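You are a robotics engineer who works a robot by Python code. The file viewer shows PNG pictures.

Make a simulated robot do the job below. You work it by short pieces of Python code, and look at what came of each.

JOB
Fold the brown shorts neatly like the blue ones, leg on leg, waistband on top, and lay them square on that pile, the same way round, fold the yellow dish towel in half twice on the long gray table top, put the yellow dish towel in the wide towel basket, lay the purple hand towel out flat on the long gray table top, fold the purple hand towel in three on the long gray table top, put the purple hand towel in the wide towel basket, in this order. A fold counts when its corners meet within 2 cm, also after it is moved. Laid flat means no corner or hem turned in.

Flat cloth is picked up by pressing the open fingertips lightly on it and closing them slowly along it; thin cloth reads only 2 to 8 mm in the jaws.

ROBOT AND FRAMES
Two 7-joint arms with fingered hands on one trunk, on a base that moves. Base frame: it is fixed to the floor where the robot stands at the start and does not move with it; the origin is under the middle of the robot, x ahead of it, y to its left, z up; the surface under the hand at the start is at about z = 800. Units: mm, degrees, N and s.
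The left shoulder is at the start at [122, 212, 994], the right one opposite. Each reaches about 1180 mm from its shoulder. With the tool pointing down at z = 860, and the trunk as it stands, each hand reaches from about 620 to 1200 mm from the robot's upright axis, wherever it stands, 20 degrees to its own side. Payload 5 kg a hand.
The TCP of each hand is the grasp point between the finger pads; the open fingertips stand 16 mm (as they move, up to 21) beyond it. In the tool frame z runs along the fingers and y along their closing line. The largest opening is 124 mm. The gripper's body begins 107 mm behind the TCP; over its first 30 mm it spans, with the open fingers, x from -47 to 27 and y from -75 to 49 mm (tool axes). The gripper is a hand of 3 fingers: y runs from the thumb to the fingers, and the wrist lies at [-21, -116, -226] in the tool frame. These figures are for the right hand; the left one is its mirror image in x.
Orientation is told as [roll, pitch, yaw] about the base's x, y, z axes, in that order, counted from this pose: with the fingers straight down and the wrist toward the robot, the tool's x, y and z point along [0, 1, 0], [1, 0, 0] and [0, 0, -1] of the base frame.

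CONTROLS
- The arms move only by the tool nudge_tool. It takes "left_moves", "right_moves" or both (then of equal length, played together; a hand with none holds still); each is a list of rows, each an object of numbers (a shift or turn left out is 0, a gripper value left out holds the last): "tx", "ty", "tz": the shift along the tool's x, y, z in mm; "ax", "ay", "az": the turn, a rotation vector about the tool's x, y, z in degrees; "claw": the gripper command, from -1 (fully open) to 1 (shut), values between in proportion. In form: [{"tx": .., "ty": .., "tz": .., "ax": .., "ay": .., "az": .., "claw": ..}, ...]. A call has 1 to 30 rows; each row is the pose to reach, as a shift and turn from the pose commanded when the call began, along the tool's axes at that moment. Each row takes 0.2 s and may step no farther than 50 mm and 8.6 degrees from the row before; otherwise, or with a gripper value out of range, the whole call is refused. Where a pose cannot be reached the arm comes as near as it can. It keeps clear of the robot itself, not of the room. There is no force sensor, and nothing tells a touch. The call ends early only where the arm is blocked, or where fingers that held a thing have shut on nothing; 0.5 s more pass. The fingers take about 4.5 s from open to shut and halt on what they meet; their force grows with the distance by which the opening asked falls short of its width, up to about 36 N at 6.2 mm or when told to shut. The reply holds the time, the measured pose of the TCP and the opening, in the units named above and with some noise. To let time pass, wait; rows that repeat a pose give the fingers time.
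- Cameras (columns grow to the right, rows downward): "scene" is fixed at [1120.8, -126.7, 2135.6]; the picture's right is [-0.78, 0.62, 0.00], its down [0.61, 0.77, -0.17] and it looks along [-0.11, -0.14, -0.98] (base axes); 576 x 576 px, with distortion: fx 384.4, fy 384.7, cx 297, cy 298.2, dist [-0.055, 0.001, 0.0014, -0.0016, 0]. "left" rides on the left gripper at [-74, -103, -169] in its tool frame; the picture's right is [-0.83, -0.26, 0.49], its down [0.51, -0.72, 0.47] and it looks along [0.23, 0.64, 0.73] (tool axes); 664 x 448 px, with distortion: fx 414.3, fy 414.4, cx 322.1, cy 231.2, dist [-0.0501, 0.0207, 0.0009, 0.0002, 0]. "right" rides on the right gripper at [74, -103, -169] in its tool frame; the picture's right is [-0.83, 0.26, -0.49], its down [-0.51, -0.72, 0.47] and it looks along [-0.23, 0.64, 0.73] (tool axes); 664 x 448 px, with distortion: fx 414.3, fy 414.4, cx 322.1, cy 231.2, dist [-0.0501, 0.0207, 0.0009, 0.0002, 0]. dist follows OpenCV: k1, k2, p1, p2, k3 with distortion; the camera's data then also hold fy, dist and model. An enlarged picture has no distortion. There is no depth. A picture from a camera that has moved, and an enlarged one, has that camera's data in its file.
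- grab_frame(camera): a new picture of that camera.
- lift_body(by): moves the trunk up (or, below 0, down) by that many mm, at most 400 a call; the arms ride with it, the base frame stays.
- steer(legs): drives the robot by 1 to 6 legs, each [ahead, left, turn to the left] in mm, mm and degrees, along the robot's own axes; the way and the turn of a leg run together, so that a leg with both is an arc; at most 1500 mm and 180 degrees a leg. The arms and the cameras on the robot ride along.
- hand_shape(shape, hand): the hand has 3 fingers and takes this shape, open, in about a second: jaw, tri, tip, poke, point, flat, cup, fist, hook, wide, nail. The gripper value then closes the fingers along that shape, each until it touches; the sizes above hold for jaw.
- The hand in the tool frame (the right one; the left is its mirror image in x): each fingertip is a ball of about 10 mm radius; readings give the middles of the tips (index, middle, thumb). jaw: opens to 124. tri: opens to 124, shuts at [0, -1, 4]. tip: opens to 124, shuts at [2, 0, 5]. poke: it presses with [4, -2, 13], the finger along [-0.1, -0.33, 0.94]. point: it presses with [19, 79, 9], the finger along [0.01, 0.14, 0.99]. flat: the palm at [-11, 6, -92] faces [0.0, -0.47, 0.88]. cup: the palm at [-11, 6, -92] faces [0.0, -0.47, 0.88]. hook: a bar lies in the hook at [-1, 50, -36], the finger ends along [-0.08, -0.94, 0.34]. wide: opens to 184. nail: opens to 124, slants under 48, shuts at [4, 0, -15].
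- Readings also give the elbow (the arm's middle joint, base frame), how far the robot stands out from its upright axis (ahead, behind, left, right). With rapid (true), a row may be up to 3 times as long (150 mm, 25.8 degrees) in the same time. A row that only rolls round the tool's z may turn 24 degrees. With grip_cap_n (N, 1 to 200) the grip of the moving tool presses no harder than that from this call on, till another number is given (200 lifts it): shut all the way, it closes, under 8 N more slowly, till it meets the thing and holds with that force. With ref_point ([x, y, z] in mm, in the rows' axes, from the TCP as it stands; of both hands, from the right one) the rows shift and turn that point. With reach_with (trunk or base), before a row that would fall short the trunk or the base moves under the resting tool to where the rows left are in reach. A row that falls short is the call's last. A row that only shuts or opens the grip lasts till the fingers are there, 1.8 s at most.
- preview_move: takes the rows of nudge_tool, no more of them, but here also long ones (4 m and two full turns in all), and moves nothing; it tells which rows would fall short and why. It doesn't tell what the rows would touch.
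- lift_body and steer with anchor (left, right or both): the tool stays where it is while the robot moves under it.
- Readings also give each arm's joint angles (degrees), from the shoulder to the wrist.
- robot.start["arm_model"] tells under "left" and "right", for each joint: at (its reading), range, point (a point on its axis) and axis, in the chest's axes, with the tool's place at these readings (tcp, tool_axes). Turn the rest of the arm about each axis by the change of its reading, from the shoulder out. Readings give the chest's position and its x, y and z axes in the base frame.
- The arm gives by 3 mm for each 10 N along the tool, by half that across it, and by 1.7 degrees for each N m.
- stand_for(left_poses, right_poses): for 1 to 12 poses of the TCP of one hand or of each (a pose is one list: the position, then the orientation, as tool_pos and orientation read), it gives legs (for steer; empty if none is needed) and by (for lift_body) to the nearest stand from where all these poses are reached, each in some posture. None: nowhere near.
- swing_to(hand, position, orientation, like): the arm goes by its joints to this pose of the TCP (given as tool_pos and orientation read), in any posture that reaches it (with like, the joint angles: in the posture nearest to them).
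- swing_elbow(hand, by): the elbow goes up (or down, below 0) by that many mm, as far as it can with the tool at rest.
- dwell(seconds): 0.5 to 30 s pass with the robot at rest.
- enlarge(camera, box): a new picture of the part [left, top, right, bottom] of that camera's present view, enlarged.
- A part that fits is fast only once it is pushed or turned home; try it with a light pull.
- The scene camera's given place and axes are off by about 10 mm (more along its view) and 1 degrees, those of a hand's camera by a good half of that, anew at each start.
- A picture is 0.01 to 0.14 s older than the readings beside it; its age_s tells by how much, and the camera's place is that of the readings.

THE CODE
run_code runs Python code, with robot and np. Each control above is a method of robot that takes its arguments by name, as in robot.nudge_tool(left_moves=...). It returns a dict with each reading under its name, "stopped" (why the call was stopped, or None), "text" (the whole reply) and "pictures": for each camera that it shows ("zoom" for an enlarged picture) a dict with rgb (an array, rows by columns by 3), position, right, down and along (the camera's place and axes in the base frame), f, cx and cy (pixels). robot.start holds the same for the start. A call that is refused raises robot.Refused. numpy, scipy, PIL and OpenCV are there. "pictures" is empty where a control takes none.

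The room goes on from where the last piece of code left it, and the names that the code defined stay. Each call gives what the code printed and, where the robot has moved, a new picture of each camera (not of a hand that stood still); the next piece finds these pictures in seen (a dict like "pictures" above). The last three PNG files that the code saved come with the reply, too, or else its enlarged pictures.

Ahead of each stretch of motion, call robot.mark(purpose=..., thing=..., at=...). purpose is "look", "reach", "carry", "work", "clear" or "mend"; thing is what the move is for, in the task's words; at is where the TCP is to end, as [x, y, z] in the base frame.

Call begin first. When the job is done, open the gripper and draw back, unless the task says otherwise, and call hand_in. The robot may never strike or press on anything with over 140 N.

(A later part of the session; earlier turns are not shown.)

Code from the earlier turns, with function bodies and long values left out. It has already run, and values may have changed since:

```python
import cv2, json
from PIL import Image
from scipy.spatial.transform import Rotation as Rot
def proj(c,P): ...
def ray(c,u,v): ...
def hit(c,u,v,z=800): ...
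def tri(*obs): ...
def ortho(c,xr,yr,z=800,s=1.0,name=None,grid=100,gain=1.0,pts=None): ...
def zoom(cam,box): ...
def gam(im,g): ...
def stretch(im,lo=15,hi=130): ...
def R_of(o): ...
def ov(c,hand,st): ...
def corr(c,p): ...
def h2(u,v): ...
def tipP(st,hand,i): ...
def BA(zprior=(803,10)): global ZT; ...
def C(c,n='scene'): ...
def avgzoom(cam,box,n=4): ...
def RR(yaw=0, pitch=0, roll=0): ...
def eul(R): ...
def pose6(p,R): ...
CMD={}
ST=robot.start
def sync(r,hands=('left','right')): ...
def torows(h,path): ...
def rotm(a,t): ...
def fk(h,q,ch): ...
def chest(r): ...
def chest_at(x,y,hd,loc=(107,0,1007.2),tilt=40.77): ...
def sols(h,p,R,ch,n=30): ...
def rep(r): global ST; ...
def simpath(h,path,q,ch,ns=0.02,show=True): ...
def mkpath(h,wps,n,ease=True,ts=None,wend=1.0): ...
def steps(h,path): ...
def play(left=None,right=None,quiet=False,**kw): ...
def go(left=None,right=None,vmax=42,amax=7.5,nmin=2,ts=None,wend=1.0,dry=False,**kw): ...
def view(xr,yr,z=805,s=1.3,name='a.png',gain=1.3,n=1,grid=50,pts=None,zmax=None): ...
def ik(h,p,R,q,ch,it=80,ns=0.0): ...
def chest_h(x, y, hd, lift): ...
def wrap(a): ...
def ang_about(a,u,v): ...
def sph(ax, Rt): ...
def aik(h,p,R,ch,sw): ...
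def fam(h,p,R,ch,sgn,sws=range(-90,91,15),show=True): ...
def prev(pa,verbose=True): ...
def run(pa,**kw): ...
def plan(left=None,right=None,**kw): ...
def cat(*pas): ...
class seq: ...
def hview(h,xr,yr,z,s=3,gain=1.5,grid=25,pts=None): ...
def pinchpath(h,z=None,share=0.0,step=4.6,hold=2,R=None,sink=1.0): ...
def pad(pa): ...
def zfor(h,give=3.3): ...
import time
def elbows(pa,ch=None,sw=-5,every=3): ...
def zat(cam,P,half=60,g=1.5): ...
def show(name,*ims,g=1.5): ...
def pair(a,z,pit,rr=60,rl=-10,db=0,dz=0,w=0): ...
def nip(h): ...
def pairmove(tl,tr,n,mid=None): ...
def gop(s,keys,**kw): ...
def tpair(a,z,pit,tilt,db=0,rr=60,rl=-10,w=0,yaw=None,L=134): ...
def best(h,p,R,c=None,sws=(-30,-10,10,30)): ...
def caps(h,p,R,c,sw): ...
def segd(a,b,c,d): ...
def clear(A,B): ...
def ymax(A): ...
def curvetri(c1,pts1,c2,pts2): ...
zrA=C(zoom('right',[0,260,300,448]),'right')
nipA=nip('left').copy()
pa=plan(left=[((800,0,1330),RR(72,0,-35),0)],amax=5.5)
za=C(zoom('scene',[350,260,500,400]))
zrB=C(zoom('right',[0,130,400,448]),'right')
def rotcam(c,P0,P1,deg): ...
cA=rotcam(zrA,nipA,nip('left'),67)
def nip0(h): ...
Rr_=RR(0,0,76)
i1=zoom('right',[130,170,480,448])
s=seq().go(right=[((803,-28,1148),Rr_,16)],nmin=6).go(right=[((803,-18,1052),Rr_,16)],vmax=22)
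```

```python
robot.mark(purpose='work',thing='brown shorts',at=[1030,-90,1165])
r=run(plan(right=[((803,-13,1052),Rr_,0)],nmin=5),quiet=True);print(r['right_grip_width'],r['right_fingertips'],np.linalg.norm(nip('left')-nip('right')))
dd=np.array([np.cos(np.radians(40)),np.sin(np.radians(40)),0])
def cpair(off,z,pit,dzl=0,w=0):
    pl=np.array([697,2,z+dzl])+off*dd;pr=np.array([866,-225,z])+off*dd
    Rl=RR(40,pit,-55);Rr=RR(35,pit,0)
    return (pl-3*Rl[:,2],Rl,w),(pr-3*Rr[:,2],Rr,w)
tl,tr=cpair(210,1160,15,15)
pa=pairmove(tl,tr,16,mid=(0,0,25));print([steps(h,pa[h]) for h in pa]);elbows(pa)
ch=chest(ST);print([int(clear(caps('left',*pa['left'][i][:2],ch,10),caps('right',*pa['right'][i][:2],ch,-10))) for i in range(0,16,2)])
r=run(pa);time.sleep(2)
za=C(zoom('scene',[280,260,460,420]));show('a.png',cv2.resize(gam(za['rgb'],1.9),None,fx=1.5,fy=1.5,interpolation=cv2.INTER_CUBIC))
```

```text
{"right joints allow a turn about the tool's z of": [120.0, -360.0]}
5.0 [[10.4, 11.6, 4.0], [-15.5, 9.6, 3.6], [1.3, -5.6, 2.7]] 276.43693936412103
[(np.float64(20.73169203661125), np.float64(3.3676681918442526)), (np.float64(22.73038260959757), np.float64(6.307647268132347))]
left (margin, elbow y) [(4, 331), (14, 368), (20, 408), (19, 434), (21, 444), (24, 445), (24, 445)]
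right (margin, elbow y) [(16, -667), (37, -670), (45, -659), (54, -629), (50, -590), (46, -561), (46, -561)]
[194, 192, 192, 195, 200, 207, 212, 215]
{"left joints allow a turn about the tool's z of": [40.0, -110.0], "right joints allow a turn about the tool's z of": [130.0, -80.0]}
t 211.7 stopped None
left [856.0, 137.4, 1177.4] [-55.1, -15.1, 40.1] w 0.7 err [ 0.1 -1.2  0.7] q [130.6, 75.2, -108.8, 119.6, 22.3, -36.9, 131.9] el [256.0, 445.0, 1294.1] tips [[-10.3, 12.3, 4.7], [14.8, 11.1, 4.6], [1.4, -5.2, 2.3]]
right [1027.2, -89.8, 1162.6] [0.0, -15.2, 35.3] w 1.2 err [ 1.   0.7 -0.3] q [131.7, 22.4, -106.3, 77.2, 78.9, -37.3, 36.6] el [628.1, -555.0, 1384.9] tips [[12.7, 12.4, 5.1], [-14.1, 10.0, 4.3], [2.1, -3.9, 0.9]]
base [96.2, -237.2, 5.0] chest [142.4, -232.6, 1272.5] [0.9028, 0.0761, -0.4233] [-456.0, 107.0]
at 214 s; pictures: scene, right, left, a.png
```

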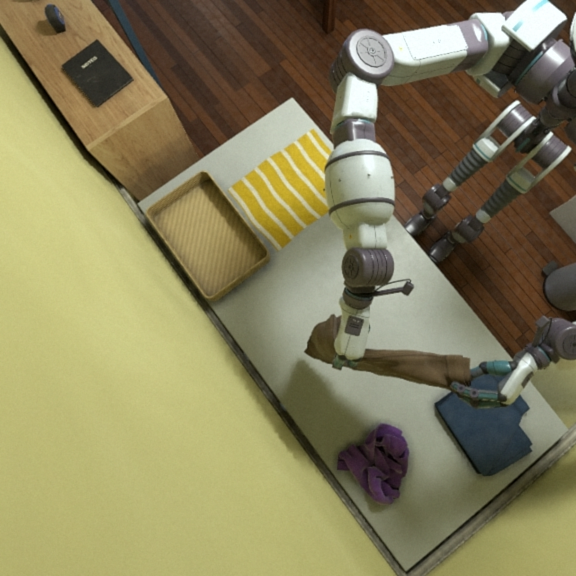

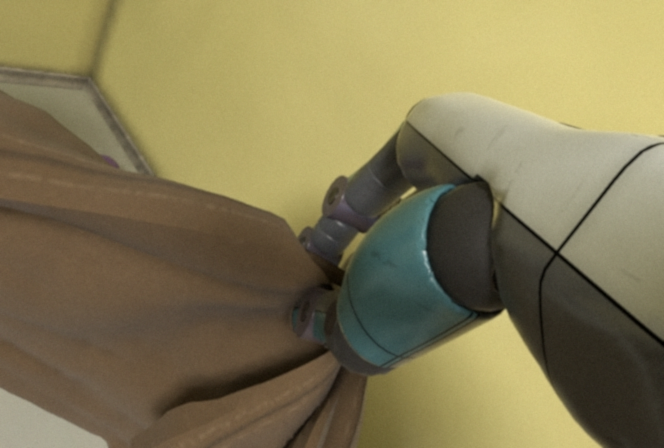

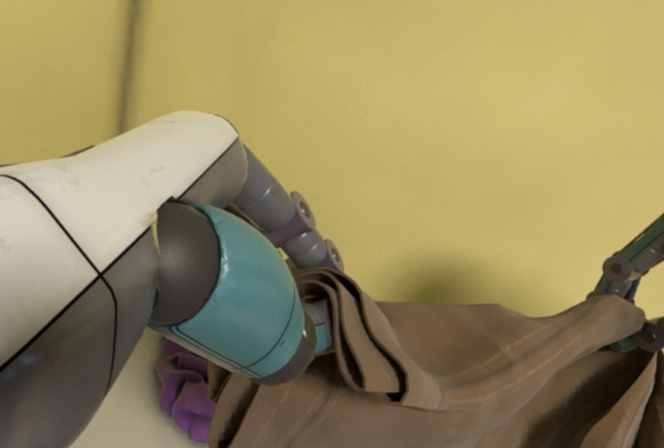

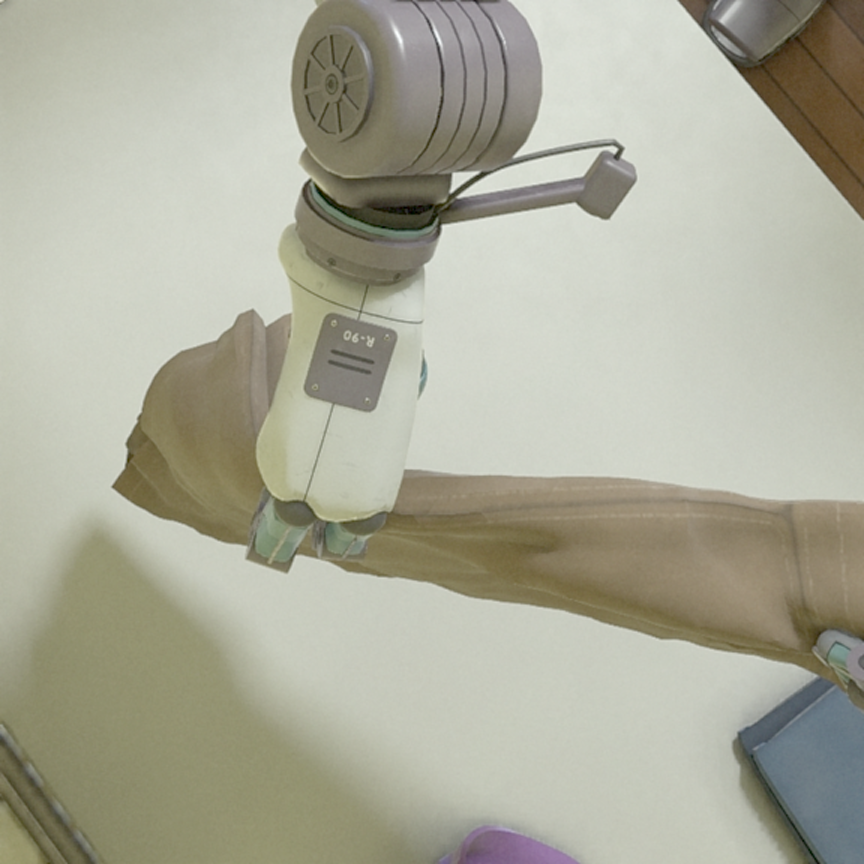

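```python
def P2(pl,pr,Rl,Rr,w=0): return (np.array(pl,float)-3*Rl[:,2],Rl,w),(np.array(pr,float)-3*Rr[:,2],Rr,w)
tl,tr=P2((1110,-2,1320),(1110,-225,1145),RR(10,15,-35),RR(5,15,35))
pa=pairmove(tl,tr,12);print([steps(h,pa[h]) for h in pa]);elbows(pa)
r=run(pa);time.sleep(2)
show('a.png',zoom('scene',[225,230,405,410]),g=1.9)
```

```text
[(np.float64(34.74571514501809), np.float64(3.3076762754410862)), (np.float64(17.80305869939032), np.float64(4.165017481935489))]
left (margin, elbow y) [(26, 442), (36, 421), (48, 371), (44, 299), (43, 258)]
right (margin, elbow y) [(47, -568), (51, -598), (54, -627), (56, -644), (56, -649)]
{"left joints allow a turn about the tool's z of": [60.0, -80.0], "right joints allow a turn about the tool's z of": [110.0, 0.0]}
t 217.4 stopped None
left [1108.4, -0.8, 1322.5] [-34.9, -15.0, 10.1] w 0.6 err [-0.7 -0.4  0.1] q [137.1, 34.1, -106.5, 63.1, 106.0, -33.4, 41.1] el [509.9, 251.0, 1411.0] tips [[-10.3, 12.1, 5.5], [14.8, 11.1, 4.6], [1.4, -5.2, 2.3]]
right [1110.1, -226.9, 1147.9] [34.8, -14.9, 5.0] w 1.2 err [ 0.6 -0.1  0.5] q [121.7, 34.3, -99.3, 70.8, 88.2, -25.6, 49.1] el [609.2, -647.0, 1307.1] tips [[12.7, 12.4, 5.1], [-14.1, 10.0, 4.3], [2.1, -3.9, 0.9]]
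base [96.2, -237.2, 5.0] chest [141.7, -232.3, 1272.5] [0.9029, 0.0761, -0.4231] [-456.0, 107.0]
at 220 s; pictures: scene, right, left, a.png
```

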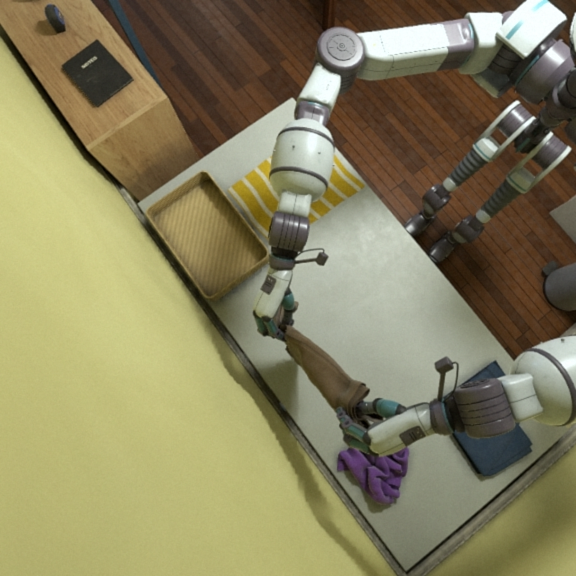

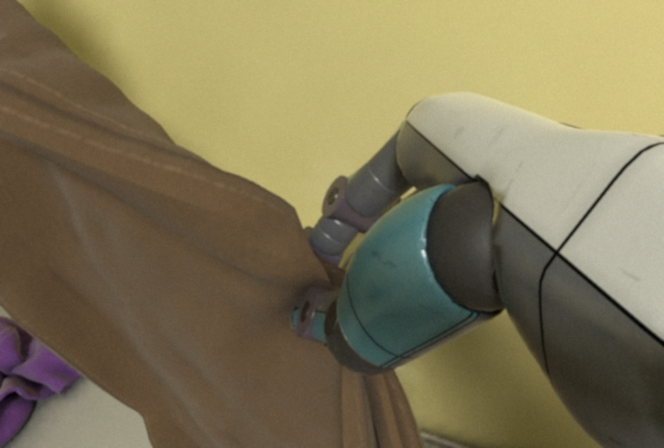

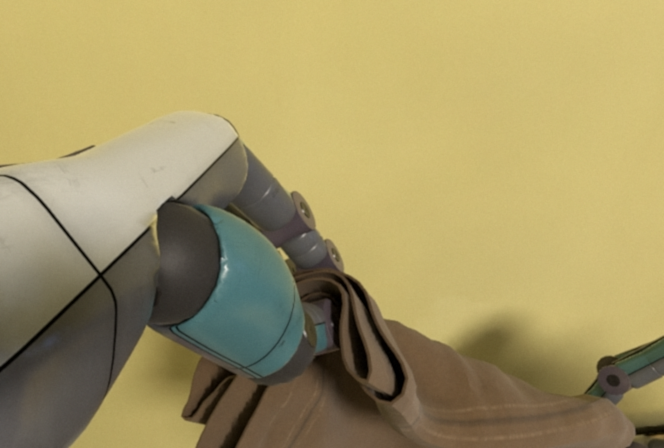

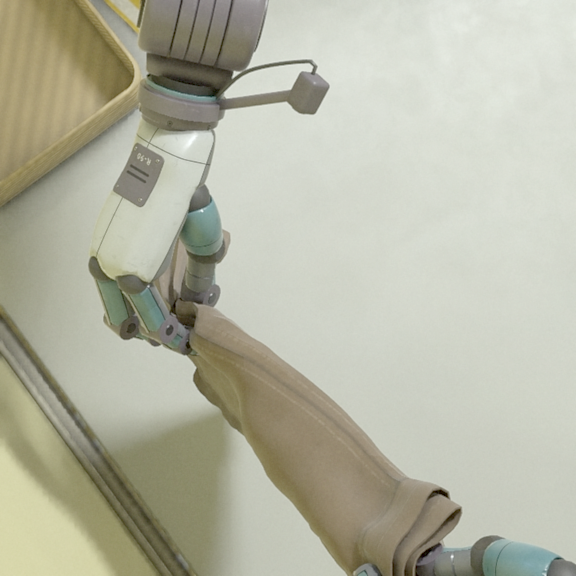

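```python
robot.mark(purpose='work',thing='brown shorts',at=[790,-225,838])
keys=[P2((1090,-2,1275),(1090,-225,1100),RR(10,15,-35),RR(5,15,33)),
      P2((950,-2,1140),(950,-225,965),RR(15,18,-35),RR(12,20,25)),
      P2((800,0,1005),(800,-225,845),RR(22,20,-35),RR(25,28,12)),
      P2((705,3,915),(790,-225,838),RR(30,22,-35),RR(30,30,10)),
      P2((628,6,846),(786,-225,838),RR(35,25,-32),RR(32,30,10))]
s=seq();gop(s,keys,vmax=36,ts=[.08,.36,.66,.84,1]);pa=s.done();elbows(pa)
print([int(np.linalg.norm(a[0]-b[0])) for a,b in zip(pa['left'],pa['right'])])
r=run(pa)
v=view((520,1200),(-480,220),z=808,s=1.3,gain=1.5)
```

```text
left (margin, elbow y) [(44, 263), (47, 287), (51, 325), (45, 364), (33, 391), (22, 408), (14, 418), (9, 418), (6, 413), (5, 408), (5, 407)]
right (margin, elbow y) [(57, -651), (59, -664), (58, -691), (47, -721), (38, -746), (30, -766), (27, -772), (27, -776), (27, -778), (27, -779), (27, -780)]
[286, 286, 286, 286, 286, 286, 286, 286, 286, 286, 285, 285, 287, 289, 290, 290, 286, 279, 270, 263, 258, 257, 257, 259, 263, 268, 272, 277, 282]
{"left joints allow a turn about the tool's z of": [110.0, -80.0], "right joints allow a turn about the tool's z of": [140.0, -300.0]}
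t 226.7 stopped None
left [625.5, 5.4, 850.0] [-32.1, -24.8, 34.9] w 0.6 err [-0.7 -1.3  1.7] q [90.8, 63.6, -117.9, 138.4, -27.3, -82.5, 141.1] el [320.0, 409.9, 1148.8] tips [[-10.1, 12.8, 5.2], [14.8, 11.1, 4.6], [1.2, -5.5, 1.5]]
right [784.0, -225.4, 840.8] [10.2, -30.1, 32.2] w 1.0 err [-1.   0.8  0.2] q [83.9, 53.2, -91.2, 116.1, -9.6, -30.1, 90.1] el [476.0, -779.9, 1100.1] tips [[12.7, 12.4, 5.1], [-14.1, 10.0, 4.3], [2.1, -3.9, 0.9]]
base [96.2, -237.3, 5.0] chest [142.3, -232.9, 1271.9] [0.9025, 0.0761, -0.424] [-456.0, 107.0]
at 227 s; pictures: scene, right, left, a.png
```

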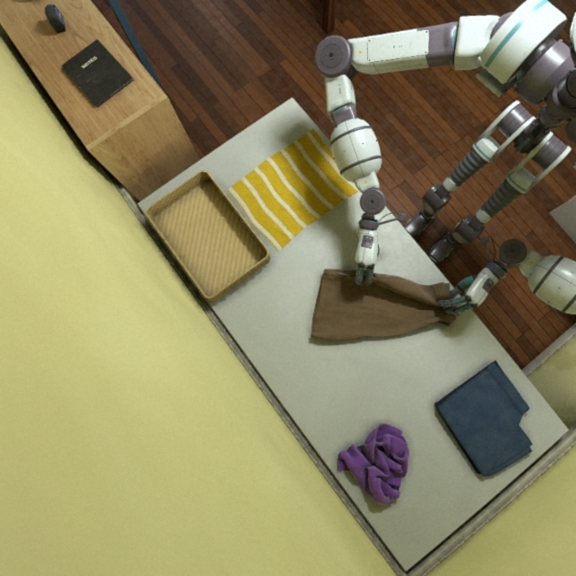

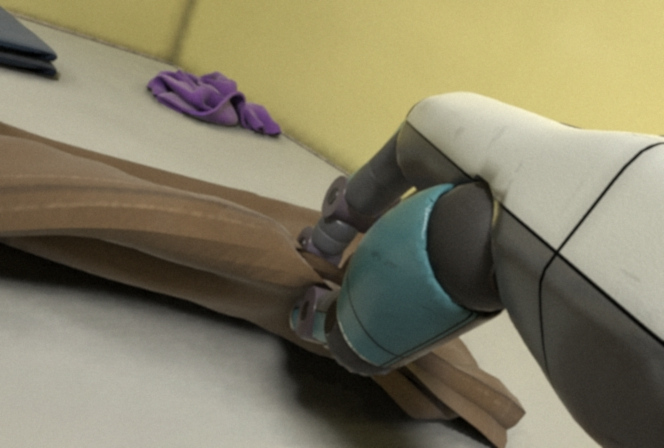

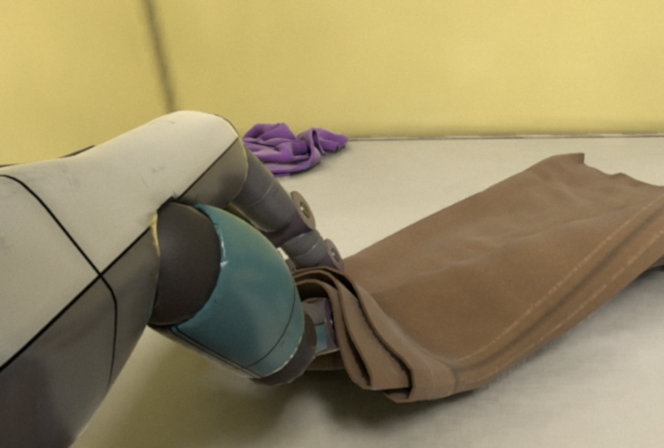

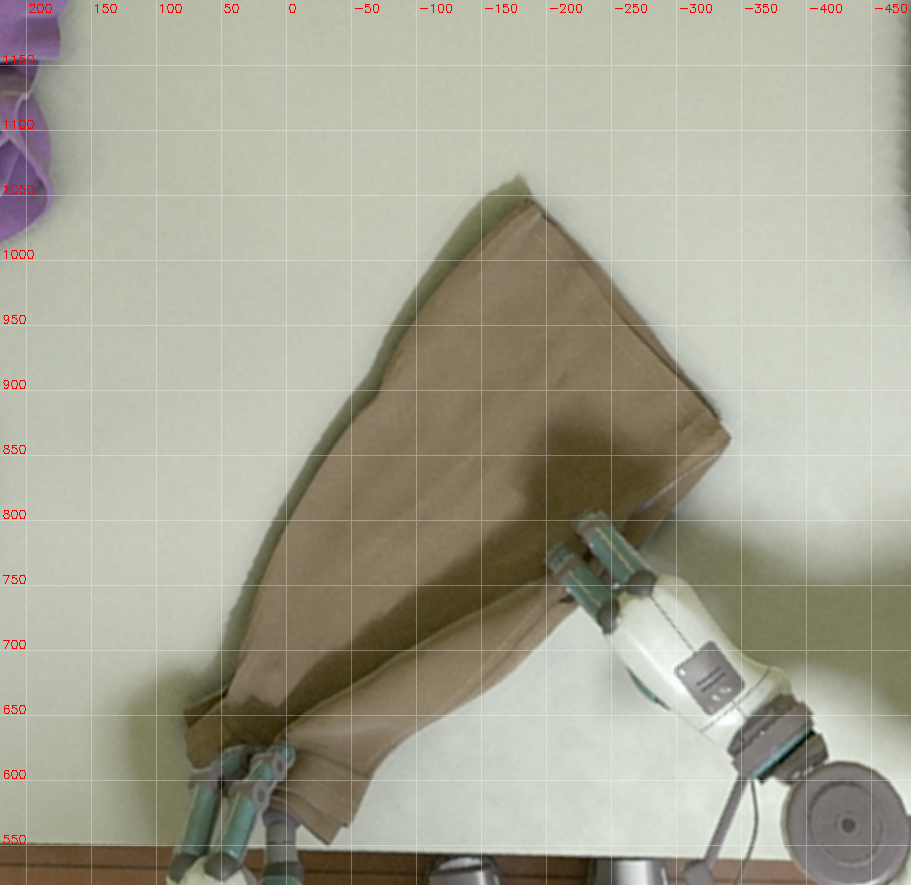

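```python
robot.mark(purpose='clear',thing='brown shorts',at=[690,-230,960])
pl,Rl,_=CMD['left'];pr,Rr_,_=CMD['right']
s=seq().go(left=[(pl+[0,0,2],Rl,26)],right=[(pr+[0,0,2],Rr_,26)],nmin=5)
s.go(left=[(pl-45*Rl[:,2]+[0,0,8],Rl,40),((640,90,930),RR(5,10,-15),60),((790,110,985),RR(-45,0,0),88)],right=[(pr-45*Rr_[:,2]+[0,0,5],Rr_,40),((720,-270,935),RR(0,12,4),60),((690,-200,975),RR(-42,0,0),88)],ts=[.25,.55,1],nmin=12)
pa=s.done();elbows(pa)
ch=chest(ST);print([int(clear(caps('left',*pa['left'][i][:2],ch,0),caps('right',*pa['right'][i][:2],ch,0))) for i in range(0,len(pa['left']),2)])
r=run(pa)
v=view((520,1120),(-400,140),z=808,s=1.7,gain=1.5)
```

```text
left (margin, elbow y) [(5, 406), (5, 407), (3, 410), (0, 415), (-1, 426), (4, 440), (13, 446), (24, 442), (35, 427), (40, 416)]
right (margin, elbow y) [(27, -780), (27, -781), (26, -785), (24, -796), (17, -799), (10, -766), (10, -714), (3, -655), (-2, -603), (-4, -579)]
[211, 211, 211, 220, 231, 240, 239, 238, 228, 221, 208, 193, 175, 162]
27 rows: left hand would fall short: row 11, 12, 13, 14 (row 11: joint 4 at its end (1 is at the shoulder); short by 5.0 mm and 0.0 degrees; another posture of the arm reaches the last pose; with reach_with the robot looks for a place from which the rows are in reach)
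Traceback (most recent call last):
  File "code65", line 8, in <module>
    r=run(pa)
  File "code23", line 9, in run
    if not prev(pa,False): raise RuntimeError('preview failed')
                           ^^^^^^^^^^^^^^^^^^^^^^^^^^^^^^^^^^^^
RuntimeError: preview failed
at 228 s; pictures: scene
```

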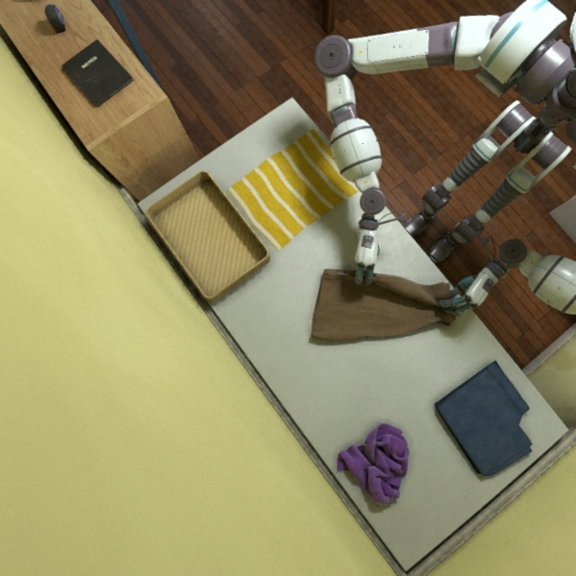

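```python
ch=chest(ST)
for y in (-47,-35): print(y,best('right',(770,-185,820),RR(y,1,0),sws=(-10,10,30)),best('left',(900,-65,820),RR(y,1,0),sws=(-10,10,30)))
s=seq().go(left=[(pl+[0,0,2],Rl,26)],right=[(pr+[0,0,2],Rr_,26)],nmin=5)
s.go(left=[(pl-42*Rl[:,2]+[6,0,2],RR(32,12,-32),40),((660,95,925),RR(5,5,-15),60),((790,110,975),RR(-45,0,0),88)],right=[(pr-45*Rr_[:,2]+[0,0,5],Rr_,40),((720,-275,925),RR(0,12,4),60),((705,-235,950),RR(-35,3,0),88)],ts=[.25,.55,1],nmin=12)
pa=s.done();elbows(pa)
r=run(pa)
v=view((520,1120),(-400,140),z=808,s=1.7,gain=1.5)
```

```text
-47 ([(-10, 3), (10, 15), (30, 20)], (array([ 109.,   19., -110.,  102.,   54., -100.,  140.]), array([ 646., -526., 1199.]))) ([(-10, 59), (10, 43), (30, 19)], (array([ 106.,   40., -103.,   85.,   90.,  -33.,   -8.]), array([ 502.,  290., 1193.])))
-35 ([(-10, 9), (10, 20), (30, 19)], (array([ 109.,   22., -110.,  106.,   48.,  -95.,  131.]), array([ 642., -548., 1199.]))) ([(-10, 55), (10, 43), (30, 19)], (array([ 106.,   40., -104.,   89.,   71.,  -34.,   18.]), array([ 499.,  293., 1195.])))
left (margin, elbow y) [(5, 406), (5, 407), (3, 411), (1, 421), (1, 431), (9, 442), (18, 444), (27, 437), (36, 424), (40, 415)]
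right (margin, elbow y) [(27, -780), (27, -781), (26, -785), (24, -796), (17, -799), (10, -770), (10, -725), (8, -681), (1, -641), (0, -621)]
{"left joints allow a turn about the tool's z of": [160.0, -170.0], "right joints allow a turn about the tool's z of": [40.0, -290.0]}
t 235.3 stopped None
left [789.2, 109.7, 974.8] [0.1, 0.0, -45.1] w 89.8 err [-0.8 -0.3 -0.2] q [129.1, 63.6, -115.8, 103.5, 104.0, -39.8, -18.0] el [345.0, 411.9, 1307.0] tips [[-9.2, 53.0, 5.2], [15.2, 54.1, 5.2], [0.2, -54.9, 3.3]]
right [705.2, -234.6, 949.9] [-0.1, -2.8, -35.0] w 88.8 err [ 0.2  0.4 -0.1] q [104.4, 30.9, -91.7, 123.8, 47.3, -115.2, 126.1] el [616.2, -621.0, 1183.0] tips [[8.8, 53.5, 5.9], [-15.4, 52.8, 5.6], [0.2, -53.9, 4.5]]
base [96.2, -237.3, 5.0] chest [141.9, -232.9, 1272.2] [0.9028, 0.0762, -0.4232] [-456.0, 107.0]
at 235 s; pictures: scene, right, left, a.png
```

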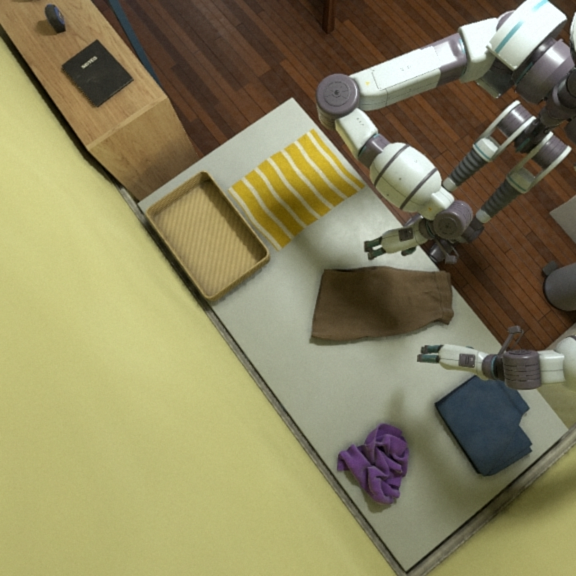

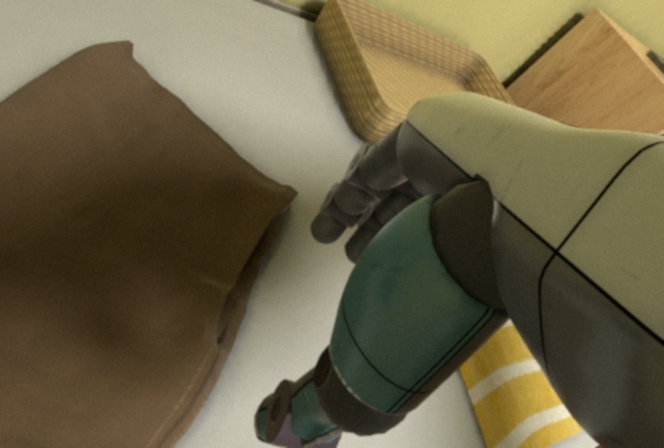

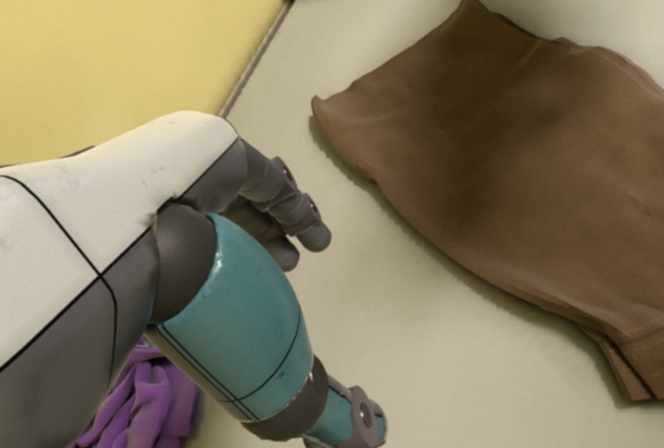

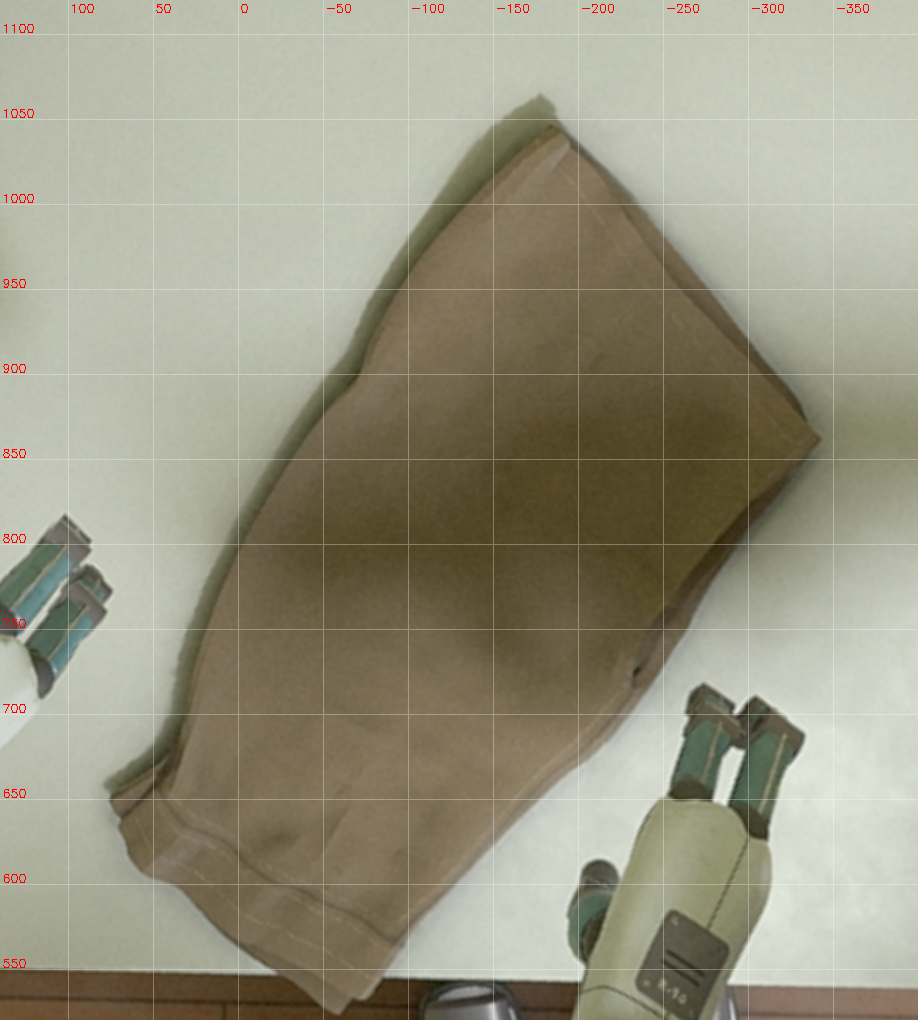

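```python
z1=C(zoom('left',[290,70,490,270]),'left');z2=C(zoom('left',[450,230,664,420]),'left');z3=C(zoom('right',[130,160,330,448]),'right');z4=C(zoom('right',[40,20,320,220]),'right')
Image.fromarray(np.vstack([np.hstack([stretch(z1['rgb'],15,140),stretch(z2['rgb'],15,140)]),np.hstack([stretch(z3['rgb'],15,130),stretch(z4['rgb'],15,130)])])).save('a.png')
z5=C(avgzoom('scene',[300,255,400,355],3));Image.fromarray(cv2.resize(stretch(z5['rgb'],25,150),None,fx=1.5,fy=1.5,interpolation=cv2.INTER_CUBIC)).save('b.png')
```

```text
at 235 s; pictures: a.png, b.png
```

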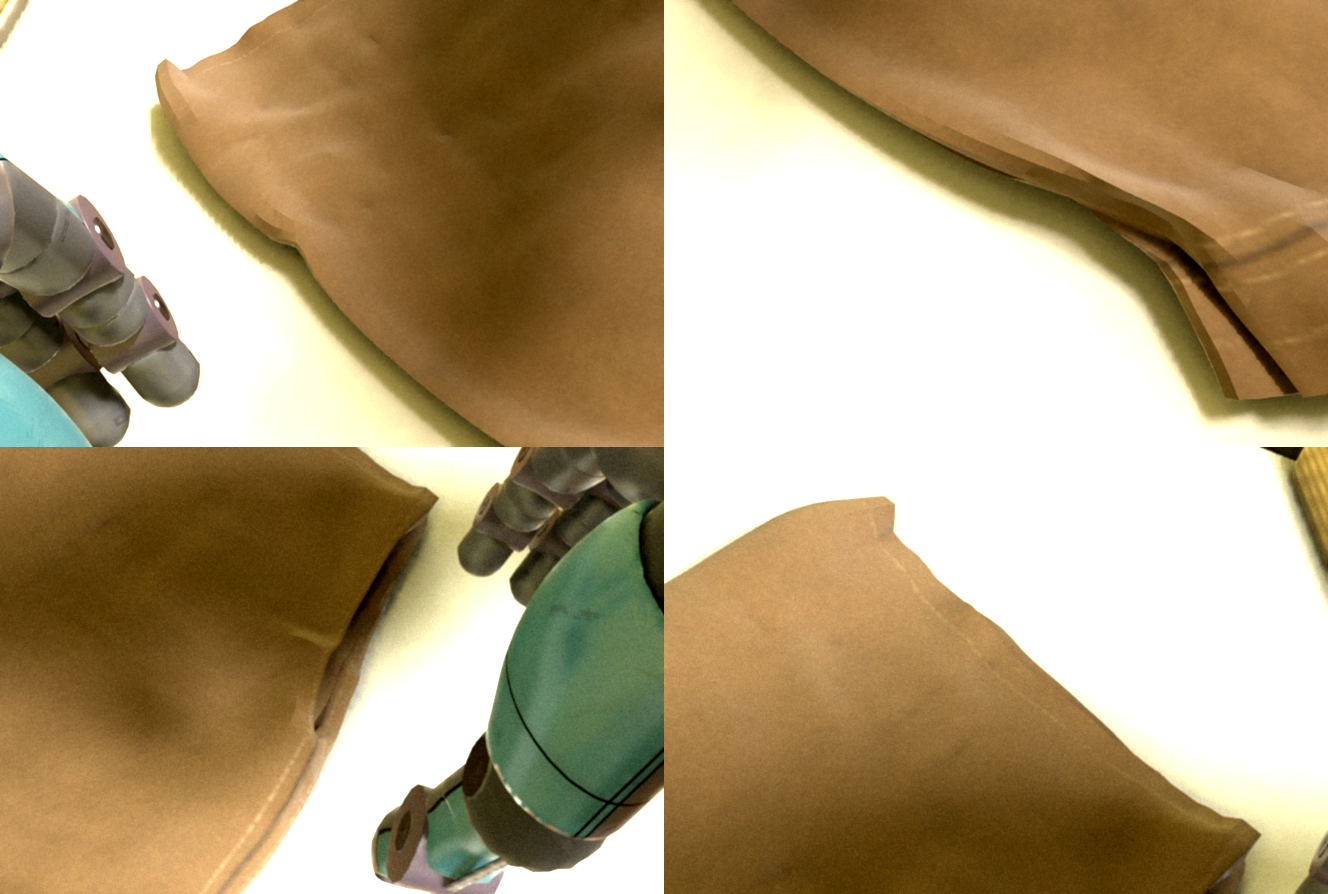

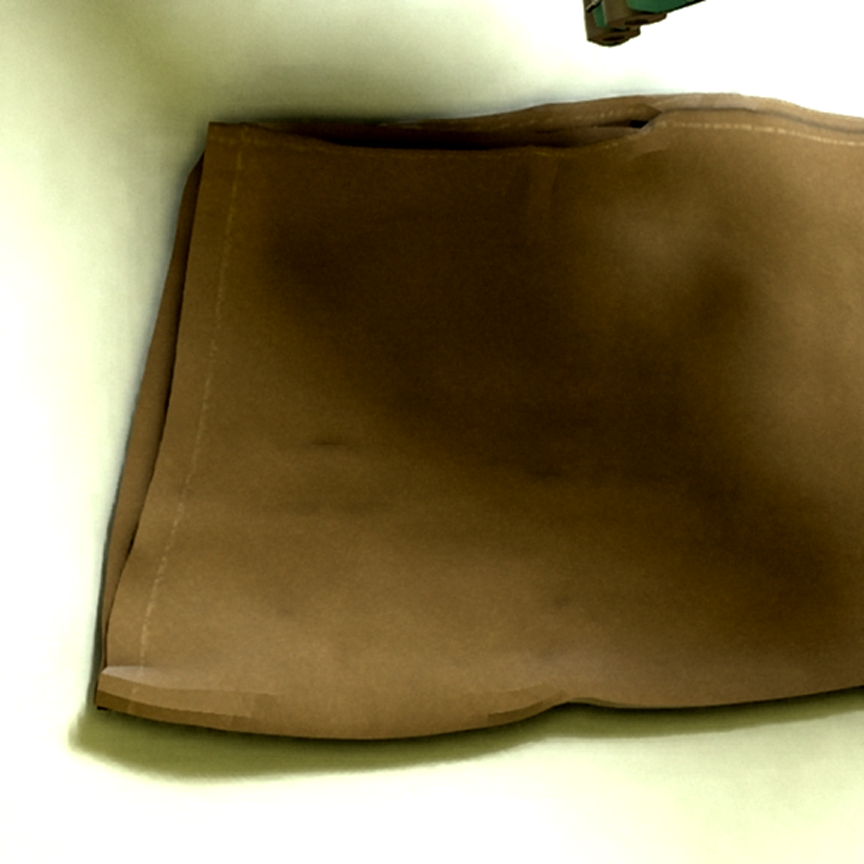

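```python
k=1/1.5
Lf=C(seen['left'],'left') if 'left' in seen else C(robot.grab_frame(camera='left')['pictures']['left'],'left')
print('B',tri((z1,166,61),(z4,888-664,498-447),(z5,100*k,680*k)))
print('B inner',tri((z1,183,70),(z4,893-664,532-447),(z5,105*k,664*k)))
print('step',tri((z1,298,248),(z5,565*k,702*k)))
print('C',tri((z3,432,490-447),(z5,210*k,123*k)))
print('crotch',tri((z3,316,730-447),(z5,648*k,123*k)))
print('dent',tri((z3,333,648-447),(z5,545*k,150*k)))
print('dimple',tri((z1,376,39),(z5,328*k,441*k)), tri((z1,441,139),(z5,563*k,603*k)))
print('A top',tri((z2,1205-664,270),(v,*proj(v,(652,52,808)))),'A low',tri((z2,1228-664,399),(v,*proj(v,(648,75,808)))))
```

```text
B (array([1041.63, -188.1 ,  831.82]), [1.5, 1.4, 2.5])
B inner (array([1036.  , -191.79,  819.65]), [2.9, 1.7, 3.4])
step (array([903.02, -69.88, 820.9 ]), [1.8, 1.8])
C (array([ 869.94, -333.52,  835.8 ]), [4.5, 4.5])
crotch (array([ 727.17, -228.81,  823.37]), [1.1, 1.1])
dent (array([ 767.88, -245.11,  826.09]), [1.7, 1.7])
dimple (array([ 910.93, -207.44,  817.6 ]), [2.9, 2.9]) (array([ 862.88, -115.43,  824.66]), [20.4, 20.4])
A top (array([666.18,  48.35, 843.51]), [1.9, 1.9]) A low (array([655.94,  74.7 , 823.85]), [3.0, 3.0])
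at 235 s; pictures: none, as the robot has not moved
```

```python
robot.mark(purpose='mend',thing='brown shorts',at=[847,-244,817])
Rg=RR(43,1.5);GL=np.array([630,-74,0.]);GR=np.array([847,-244,0.])
s=seq().go(left=[((700,10,935),RR(0,0),82),(GL+[0,0,862],Rg,76)],right=[((790,-250,930),RR(5,2),82),(GR+[0,0,862],Rg,76)])
s.go(left=[(GL+[0,0,820],Rg,76)],right=[(GR+[0,0,817],Rg,76)],vmax=14)
pa=s.done();elbows(pa);print([int(clear(caps('left',*pa['left'][i][:2],ch,0),caps('right',*pa['right'][i][:2],ch,0))) for i in range(0,len(pa['left']),2)])
r=run(pa)
```

```text
left (margin, elbow y) [(37, 417), (26, 420), (16, 409), (10, 373), (9, 322), (4, 296), (6, 293), (6, 293)]
right (margin, elbow y) [(1, -630), (13, -668), (23, -706), (29, -725), (37, -725), (41, -719), (43, -714), (43, -714)]
[185, 164, 135, 112, 96, 90, 90, 91, 91, 91]
{"left joints allow a turn about the tool's z of": [100.0, -40.0], "right joints allow a turn about the tool's z of": [150.0, -10.0]}
t 239.6 stopped None
left [629.2, -74.8, 820.6] [0.0, -1.3, 42.8] w 77.0 err [-0.8 -0.8  0.6] q [107.3, 37.1, -115.1, 129.3, 39.4, -100.0, 137.6] el [513.8, 273.9, 1196.1] tips [[-8.6, 48.1, 4.9], [15.0, 47.8, 4.5], [-0.5, -49.2, 4.0]]
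right [847.4, -243.3, 818.3] [-0.1, -1.2, 42.9] w 76.6 err [0.4 0.7 1.3] q [107.9, 41.5, -108.1, 100.4, 55.0, -35.6, 39.7] el [577.0, -700.9, 1207.0] tips [[7.8, 48.2, 5.5], [-16.1, 47.5, 5.1], [-1.1, -49.1, 4.2]]
base [96.2, -237.3, 5.0] chest [140.9, -232.8, 1273.0] [0.9036, 0.0762, -0.4215] [-456.0, 107.0]
at 240 s; pictures: scene, right, left
```

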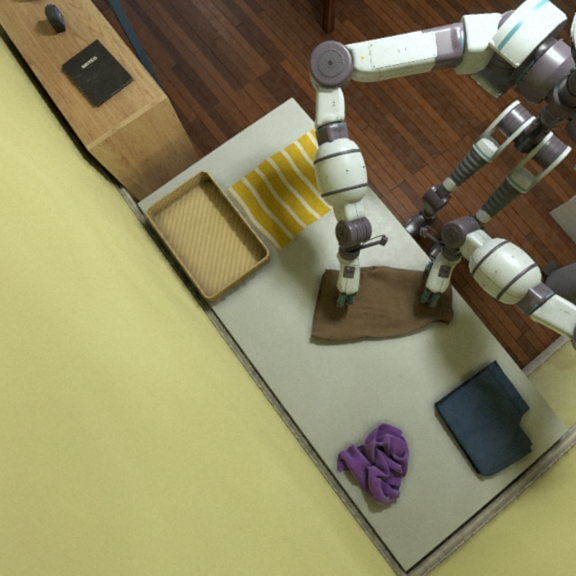

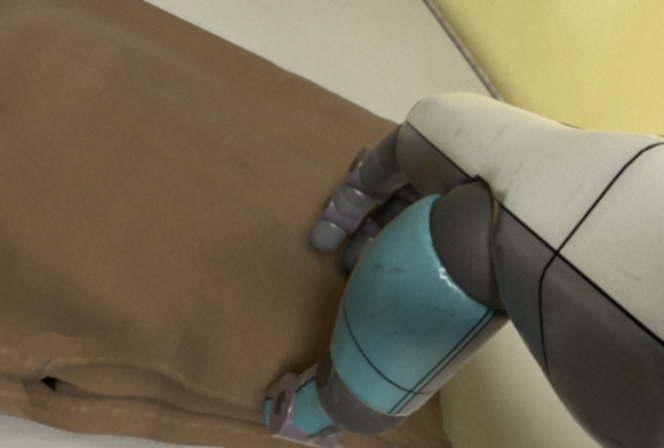

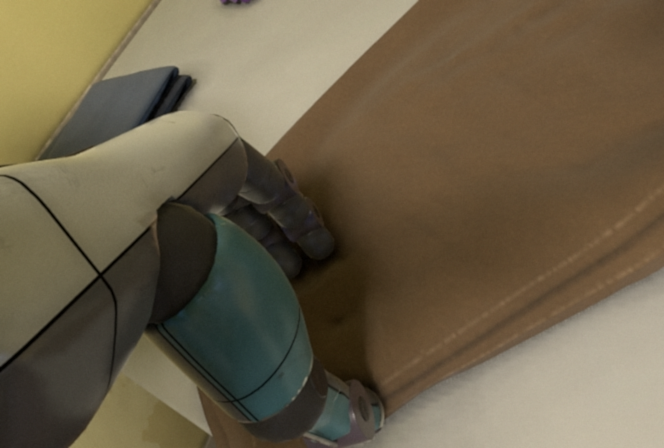

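```python
robot.mark(purpose='work',thing='brown shorts',at=[830,-262,900])
r=run(pad({'left':pinchpath('left',816.5,share=.7,step=5.2),'right':pinchpath('right',815,share=.7,step=5.2)}))
i1,i2=zoom('left',[200,180,560,448]),zoom('right',[100,180,460,448])
pl,Rl,_=CMD['left'];pr,Rr_,_=CMD['right']
r=run(plan(left=[(pl+[35,40,75],RR(42,3,-5),0)],right=[(pr+[35,40,75],RR(43,3,0),0)],vmax=22))
Image.fromarray(np.vstack([np.hstack([gam(i1['rgb'],1.8),gam(i2['rgb'],1.8)]),np.hstack([gam(zoom('left',[200,180,560,448])['rgb'],1.8),gam(zoom('right',[100,180,460,448])['rgb'],1.8)])])).save('a.png')
```

```text
{"left joints allow a turn about the tool's z of": [100.0, -40.0], "right joints allow a turn about the tool's z of": [150.0, -10.0]}
t 244.1 stopped None
left [611.6, -91.6, 819.4] [-0.2, -1.8, 42.7] w 10.9 err [ 0.  -0.4  3.9] q [106.3, 34.8, -115.1, 130.8, 39.2, -102.9, 140.5] el [524.1, 259.2, 1186.1] tips [[-3.6, 16.3, 4.2], [14.1, 13.0, 4.6], [-2.3, -8.3, 0.6]]
right [828.2, -259.6, 818.3] [-0.2, -1.7, 43.0] w 6.7 err [-0.4  1.6  4.3] q [107.2, 44.6, -107.5, 104.0, 52.3, -36.1, 40.8] el [561.9, -722.0, 1203.0] tips [[8.1, 11.5, 4.1], [-15.8, 13.0, 3.8], [-0.8, -9.9, 2.3]]
base [96.2, -237.3, 5.0] chest [140.7, -233.0, 1272.0] [0.9031, 0.0761, -0.4226] [-456.0, 107.0]
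{"left joints allow a turn about the tool's z of": [100.0, -40.0], "right joints allow a turn about the tool's z of": [150.0, -180.0]}
t 246.0 stopped None
left [646.4, -51.8, 890.9] [-5.1, -3.0, 41.9] w 9.6 err [-0.2 -0.6  0.4] q [113.1, 43.6, -112.5, 134.8, 39.2, -98.6, 134.7] el [484.1, 315.0, 1237.1] tips [[-2.9, 15.7, 4.9], [17.2, 11.9, 2.6], [-2.3, -8.3, 0.6]]
right [863.5, -220.7, 888.4] [0.0, -2.8, 43.1] w 2.8 err [-0.1  0.5 -0.6] q [112.7, 40.8, -105.9, 101.4, 60.5, -38.4, 37.8] el [584.8, -695.0, 1237.8] tips [[5.4, 11.4, 5.6], [-16.4, 11.7, 3.5], [-3.3, -9.4, 2.3]]
base [96.2, -237.3, 5.0] chest [142.0, -232.8, 1272.2] [0.9028, 0.0761, -0.4233] [-456.0, 107.0]
at 247 s; pictures: scene, right, left, a.png
```

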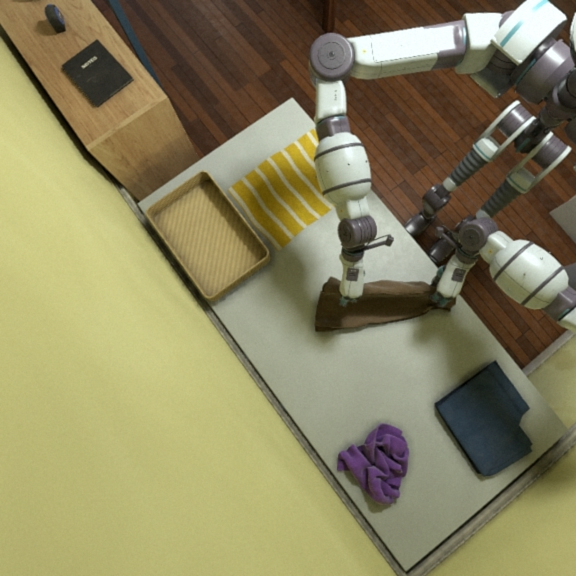

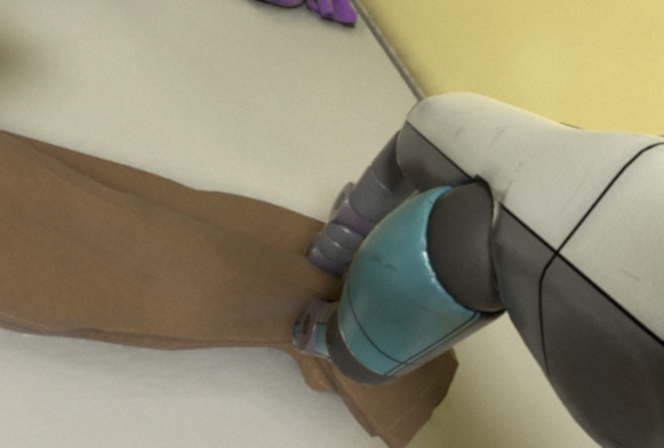

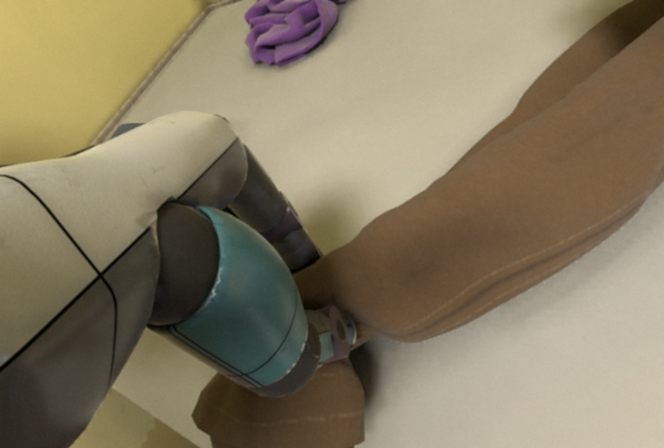

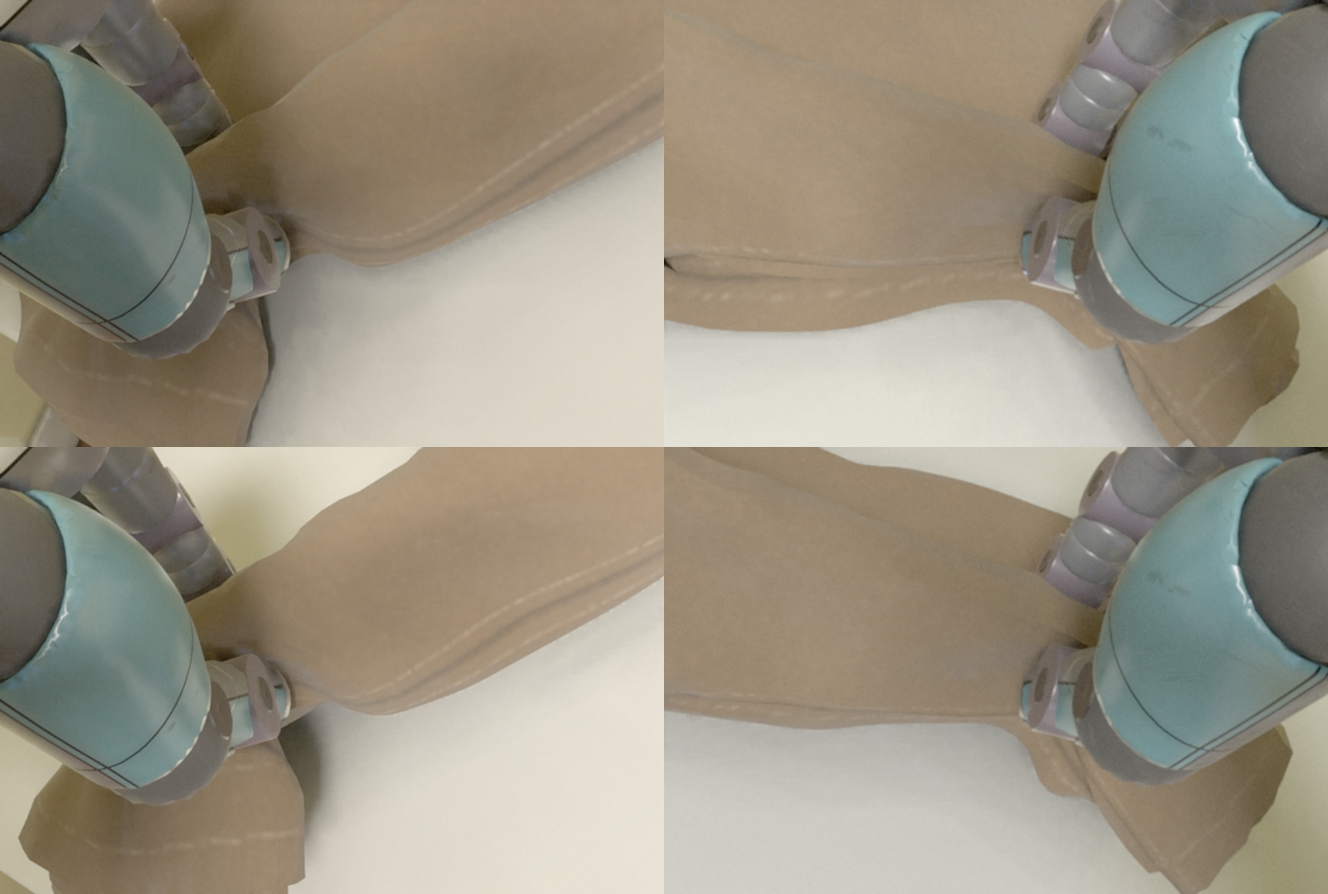

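```python
ew=np.array([np.cos(np.radians(50)),np.sin(np.radians(50)),0]);FL=np.array([690,-45,0.]);FR=np.array([905,-225,0.])
def dpair(off,z,pit=5,w=0): return P2(FL+off*ew+[0,0,z],FR+off*ew+[0,0,z],RR(42,pit,-12),RR(48,pit,5),w)
s=seq();gop(s,[dpair(110,1020,4),dpair(275,1075,8)],vmax=30);pa=s.done();elbows(pa)
r=run(pa);time.sleep(2)
show('a.png',zoom('scene',[290,270,470,420]),g=1.9)
```

```text
left (margin, elbow y) [(8, 333), (10, 353), (15, 378), (22, 391), (30, 398), (33, 400)]
right (margin, elbow y) [(43, -701), (49, -675), (54, -622), (44, -548), (34, -461), (28, -410)]
{"left joints allow a turn about the tool's z of": [240.0, -90.0], "right joints allow a turn about the tool's z of": [90.0, -20.0]}
t 250.2 stopped None
left [867.2, 165.6, 1078.2] [-12.0, -7.8, 41.8] w 9.6 err [ 1.2 -0.3  0.3] q [128.0, 60.2, -104.6, 109.7, 49.2, -73.5, 97.9] el [371.1, 398.0, 1314.0] tips [[-2.9, 15.7, 4.9], [17.2, 11.9, 2.6], [-2.3, -8.3, 0.6]]
right [1081.5, -13.3, 1076.6] [5.0, -7.7, 48.0] w 1.4 err [-0.2  1.5 -1.4] q [116.2, 5.1, -89.5, 41.0, 102.6, -47.7, -10.6] el [656.0, -409.1, 1273.1] tips [[8.8, 11.7, 5.1], [-16.7, 11.9, 3.1], [-0.4, -8.9, 3.3]]
base [96.2, -237.2, 5.0] chest [142.9, -232.5, 1271.6] [0.9022, 0.0759, -0.4245] [-456.0, 107.0]
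at 253 s; pictures: scene, right, left, a.png
```

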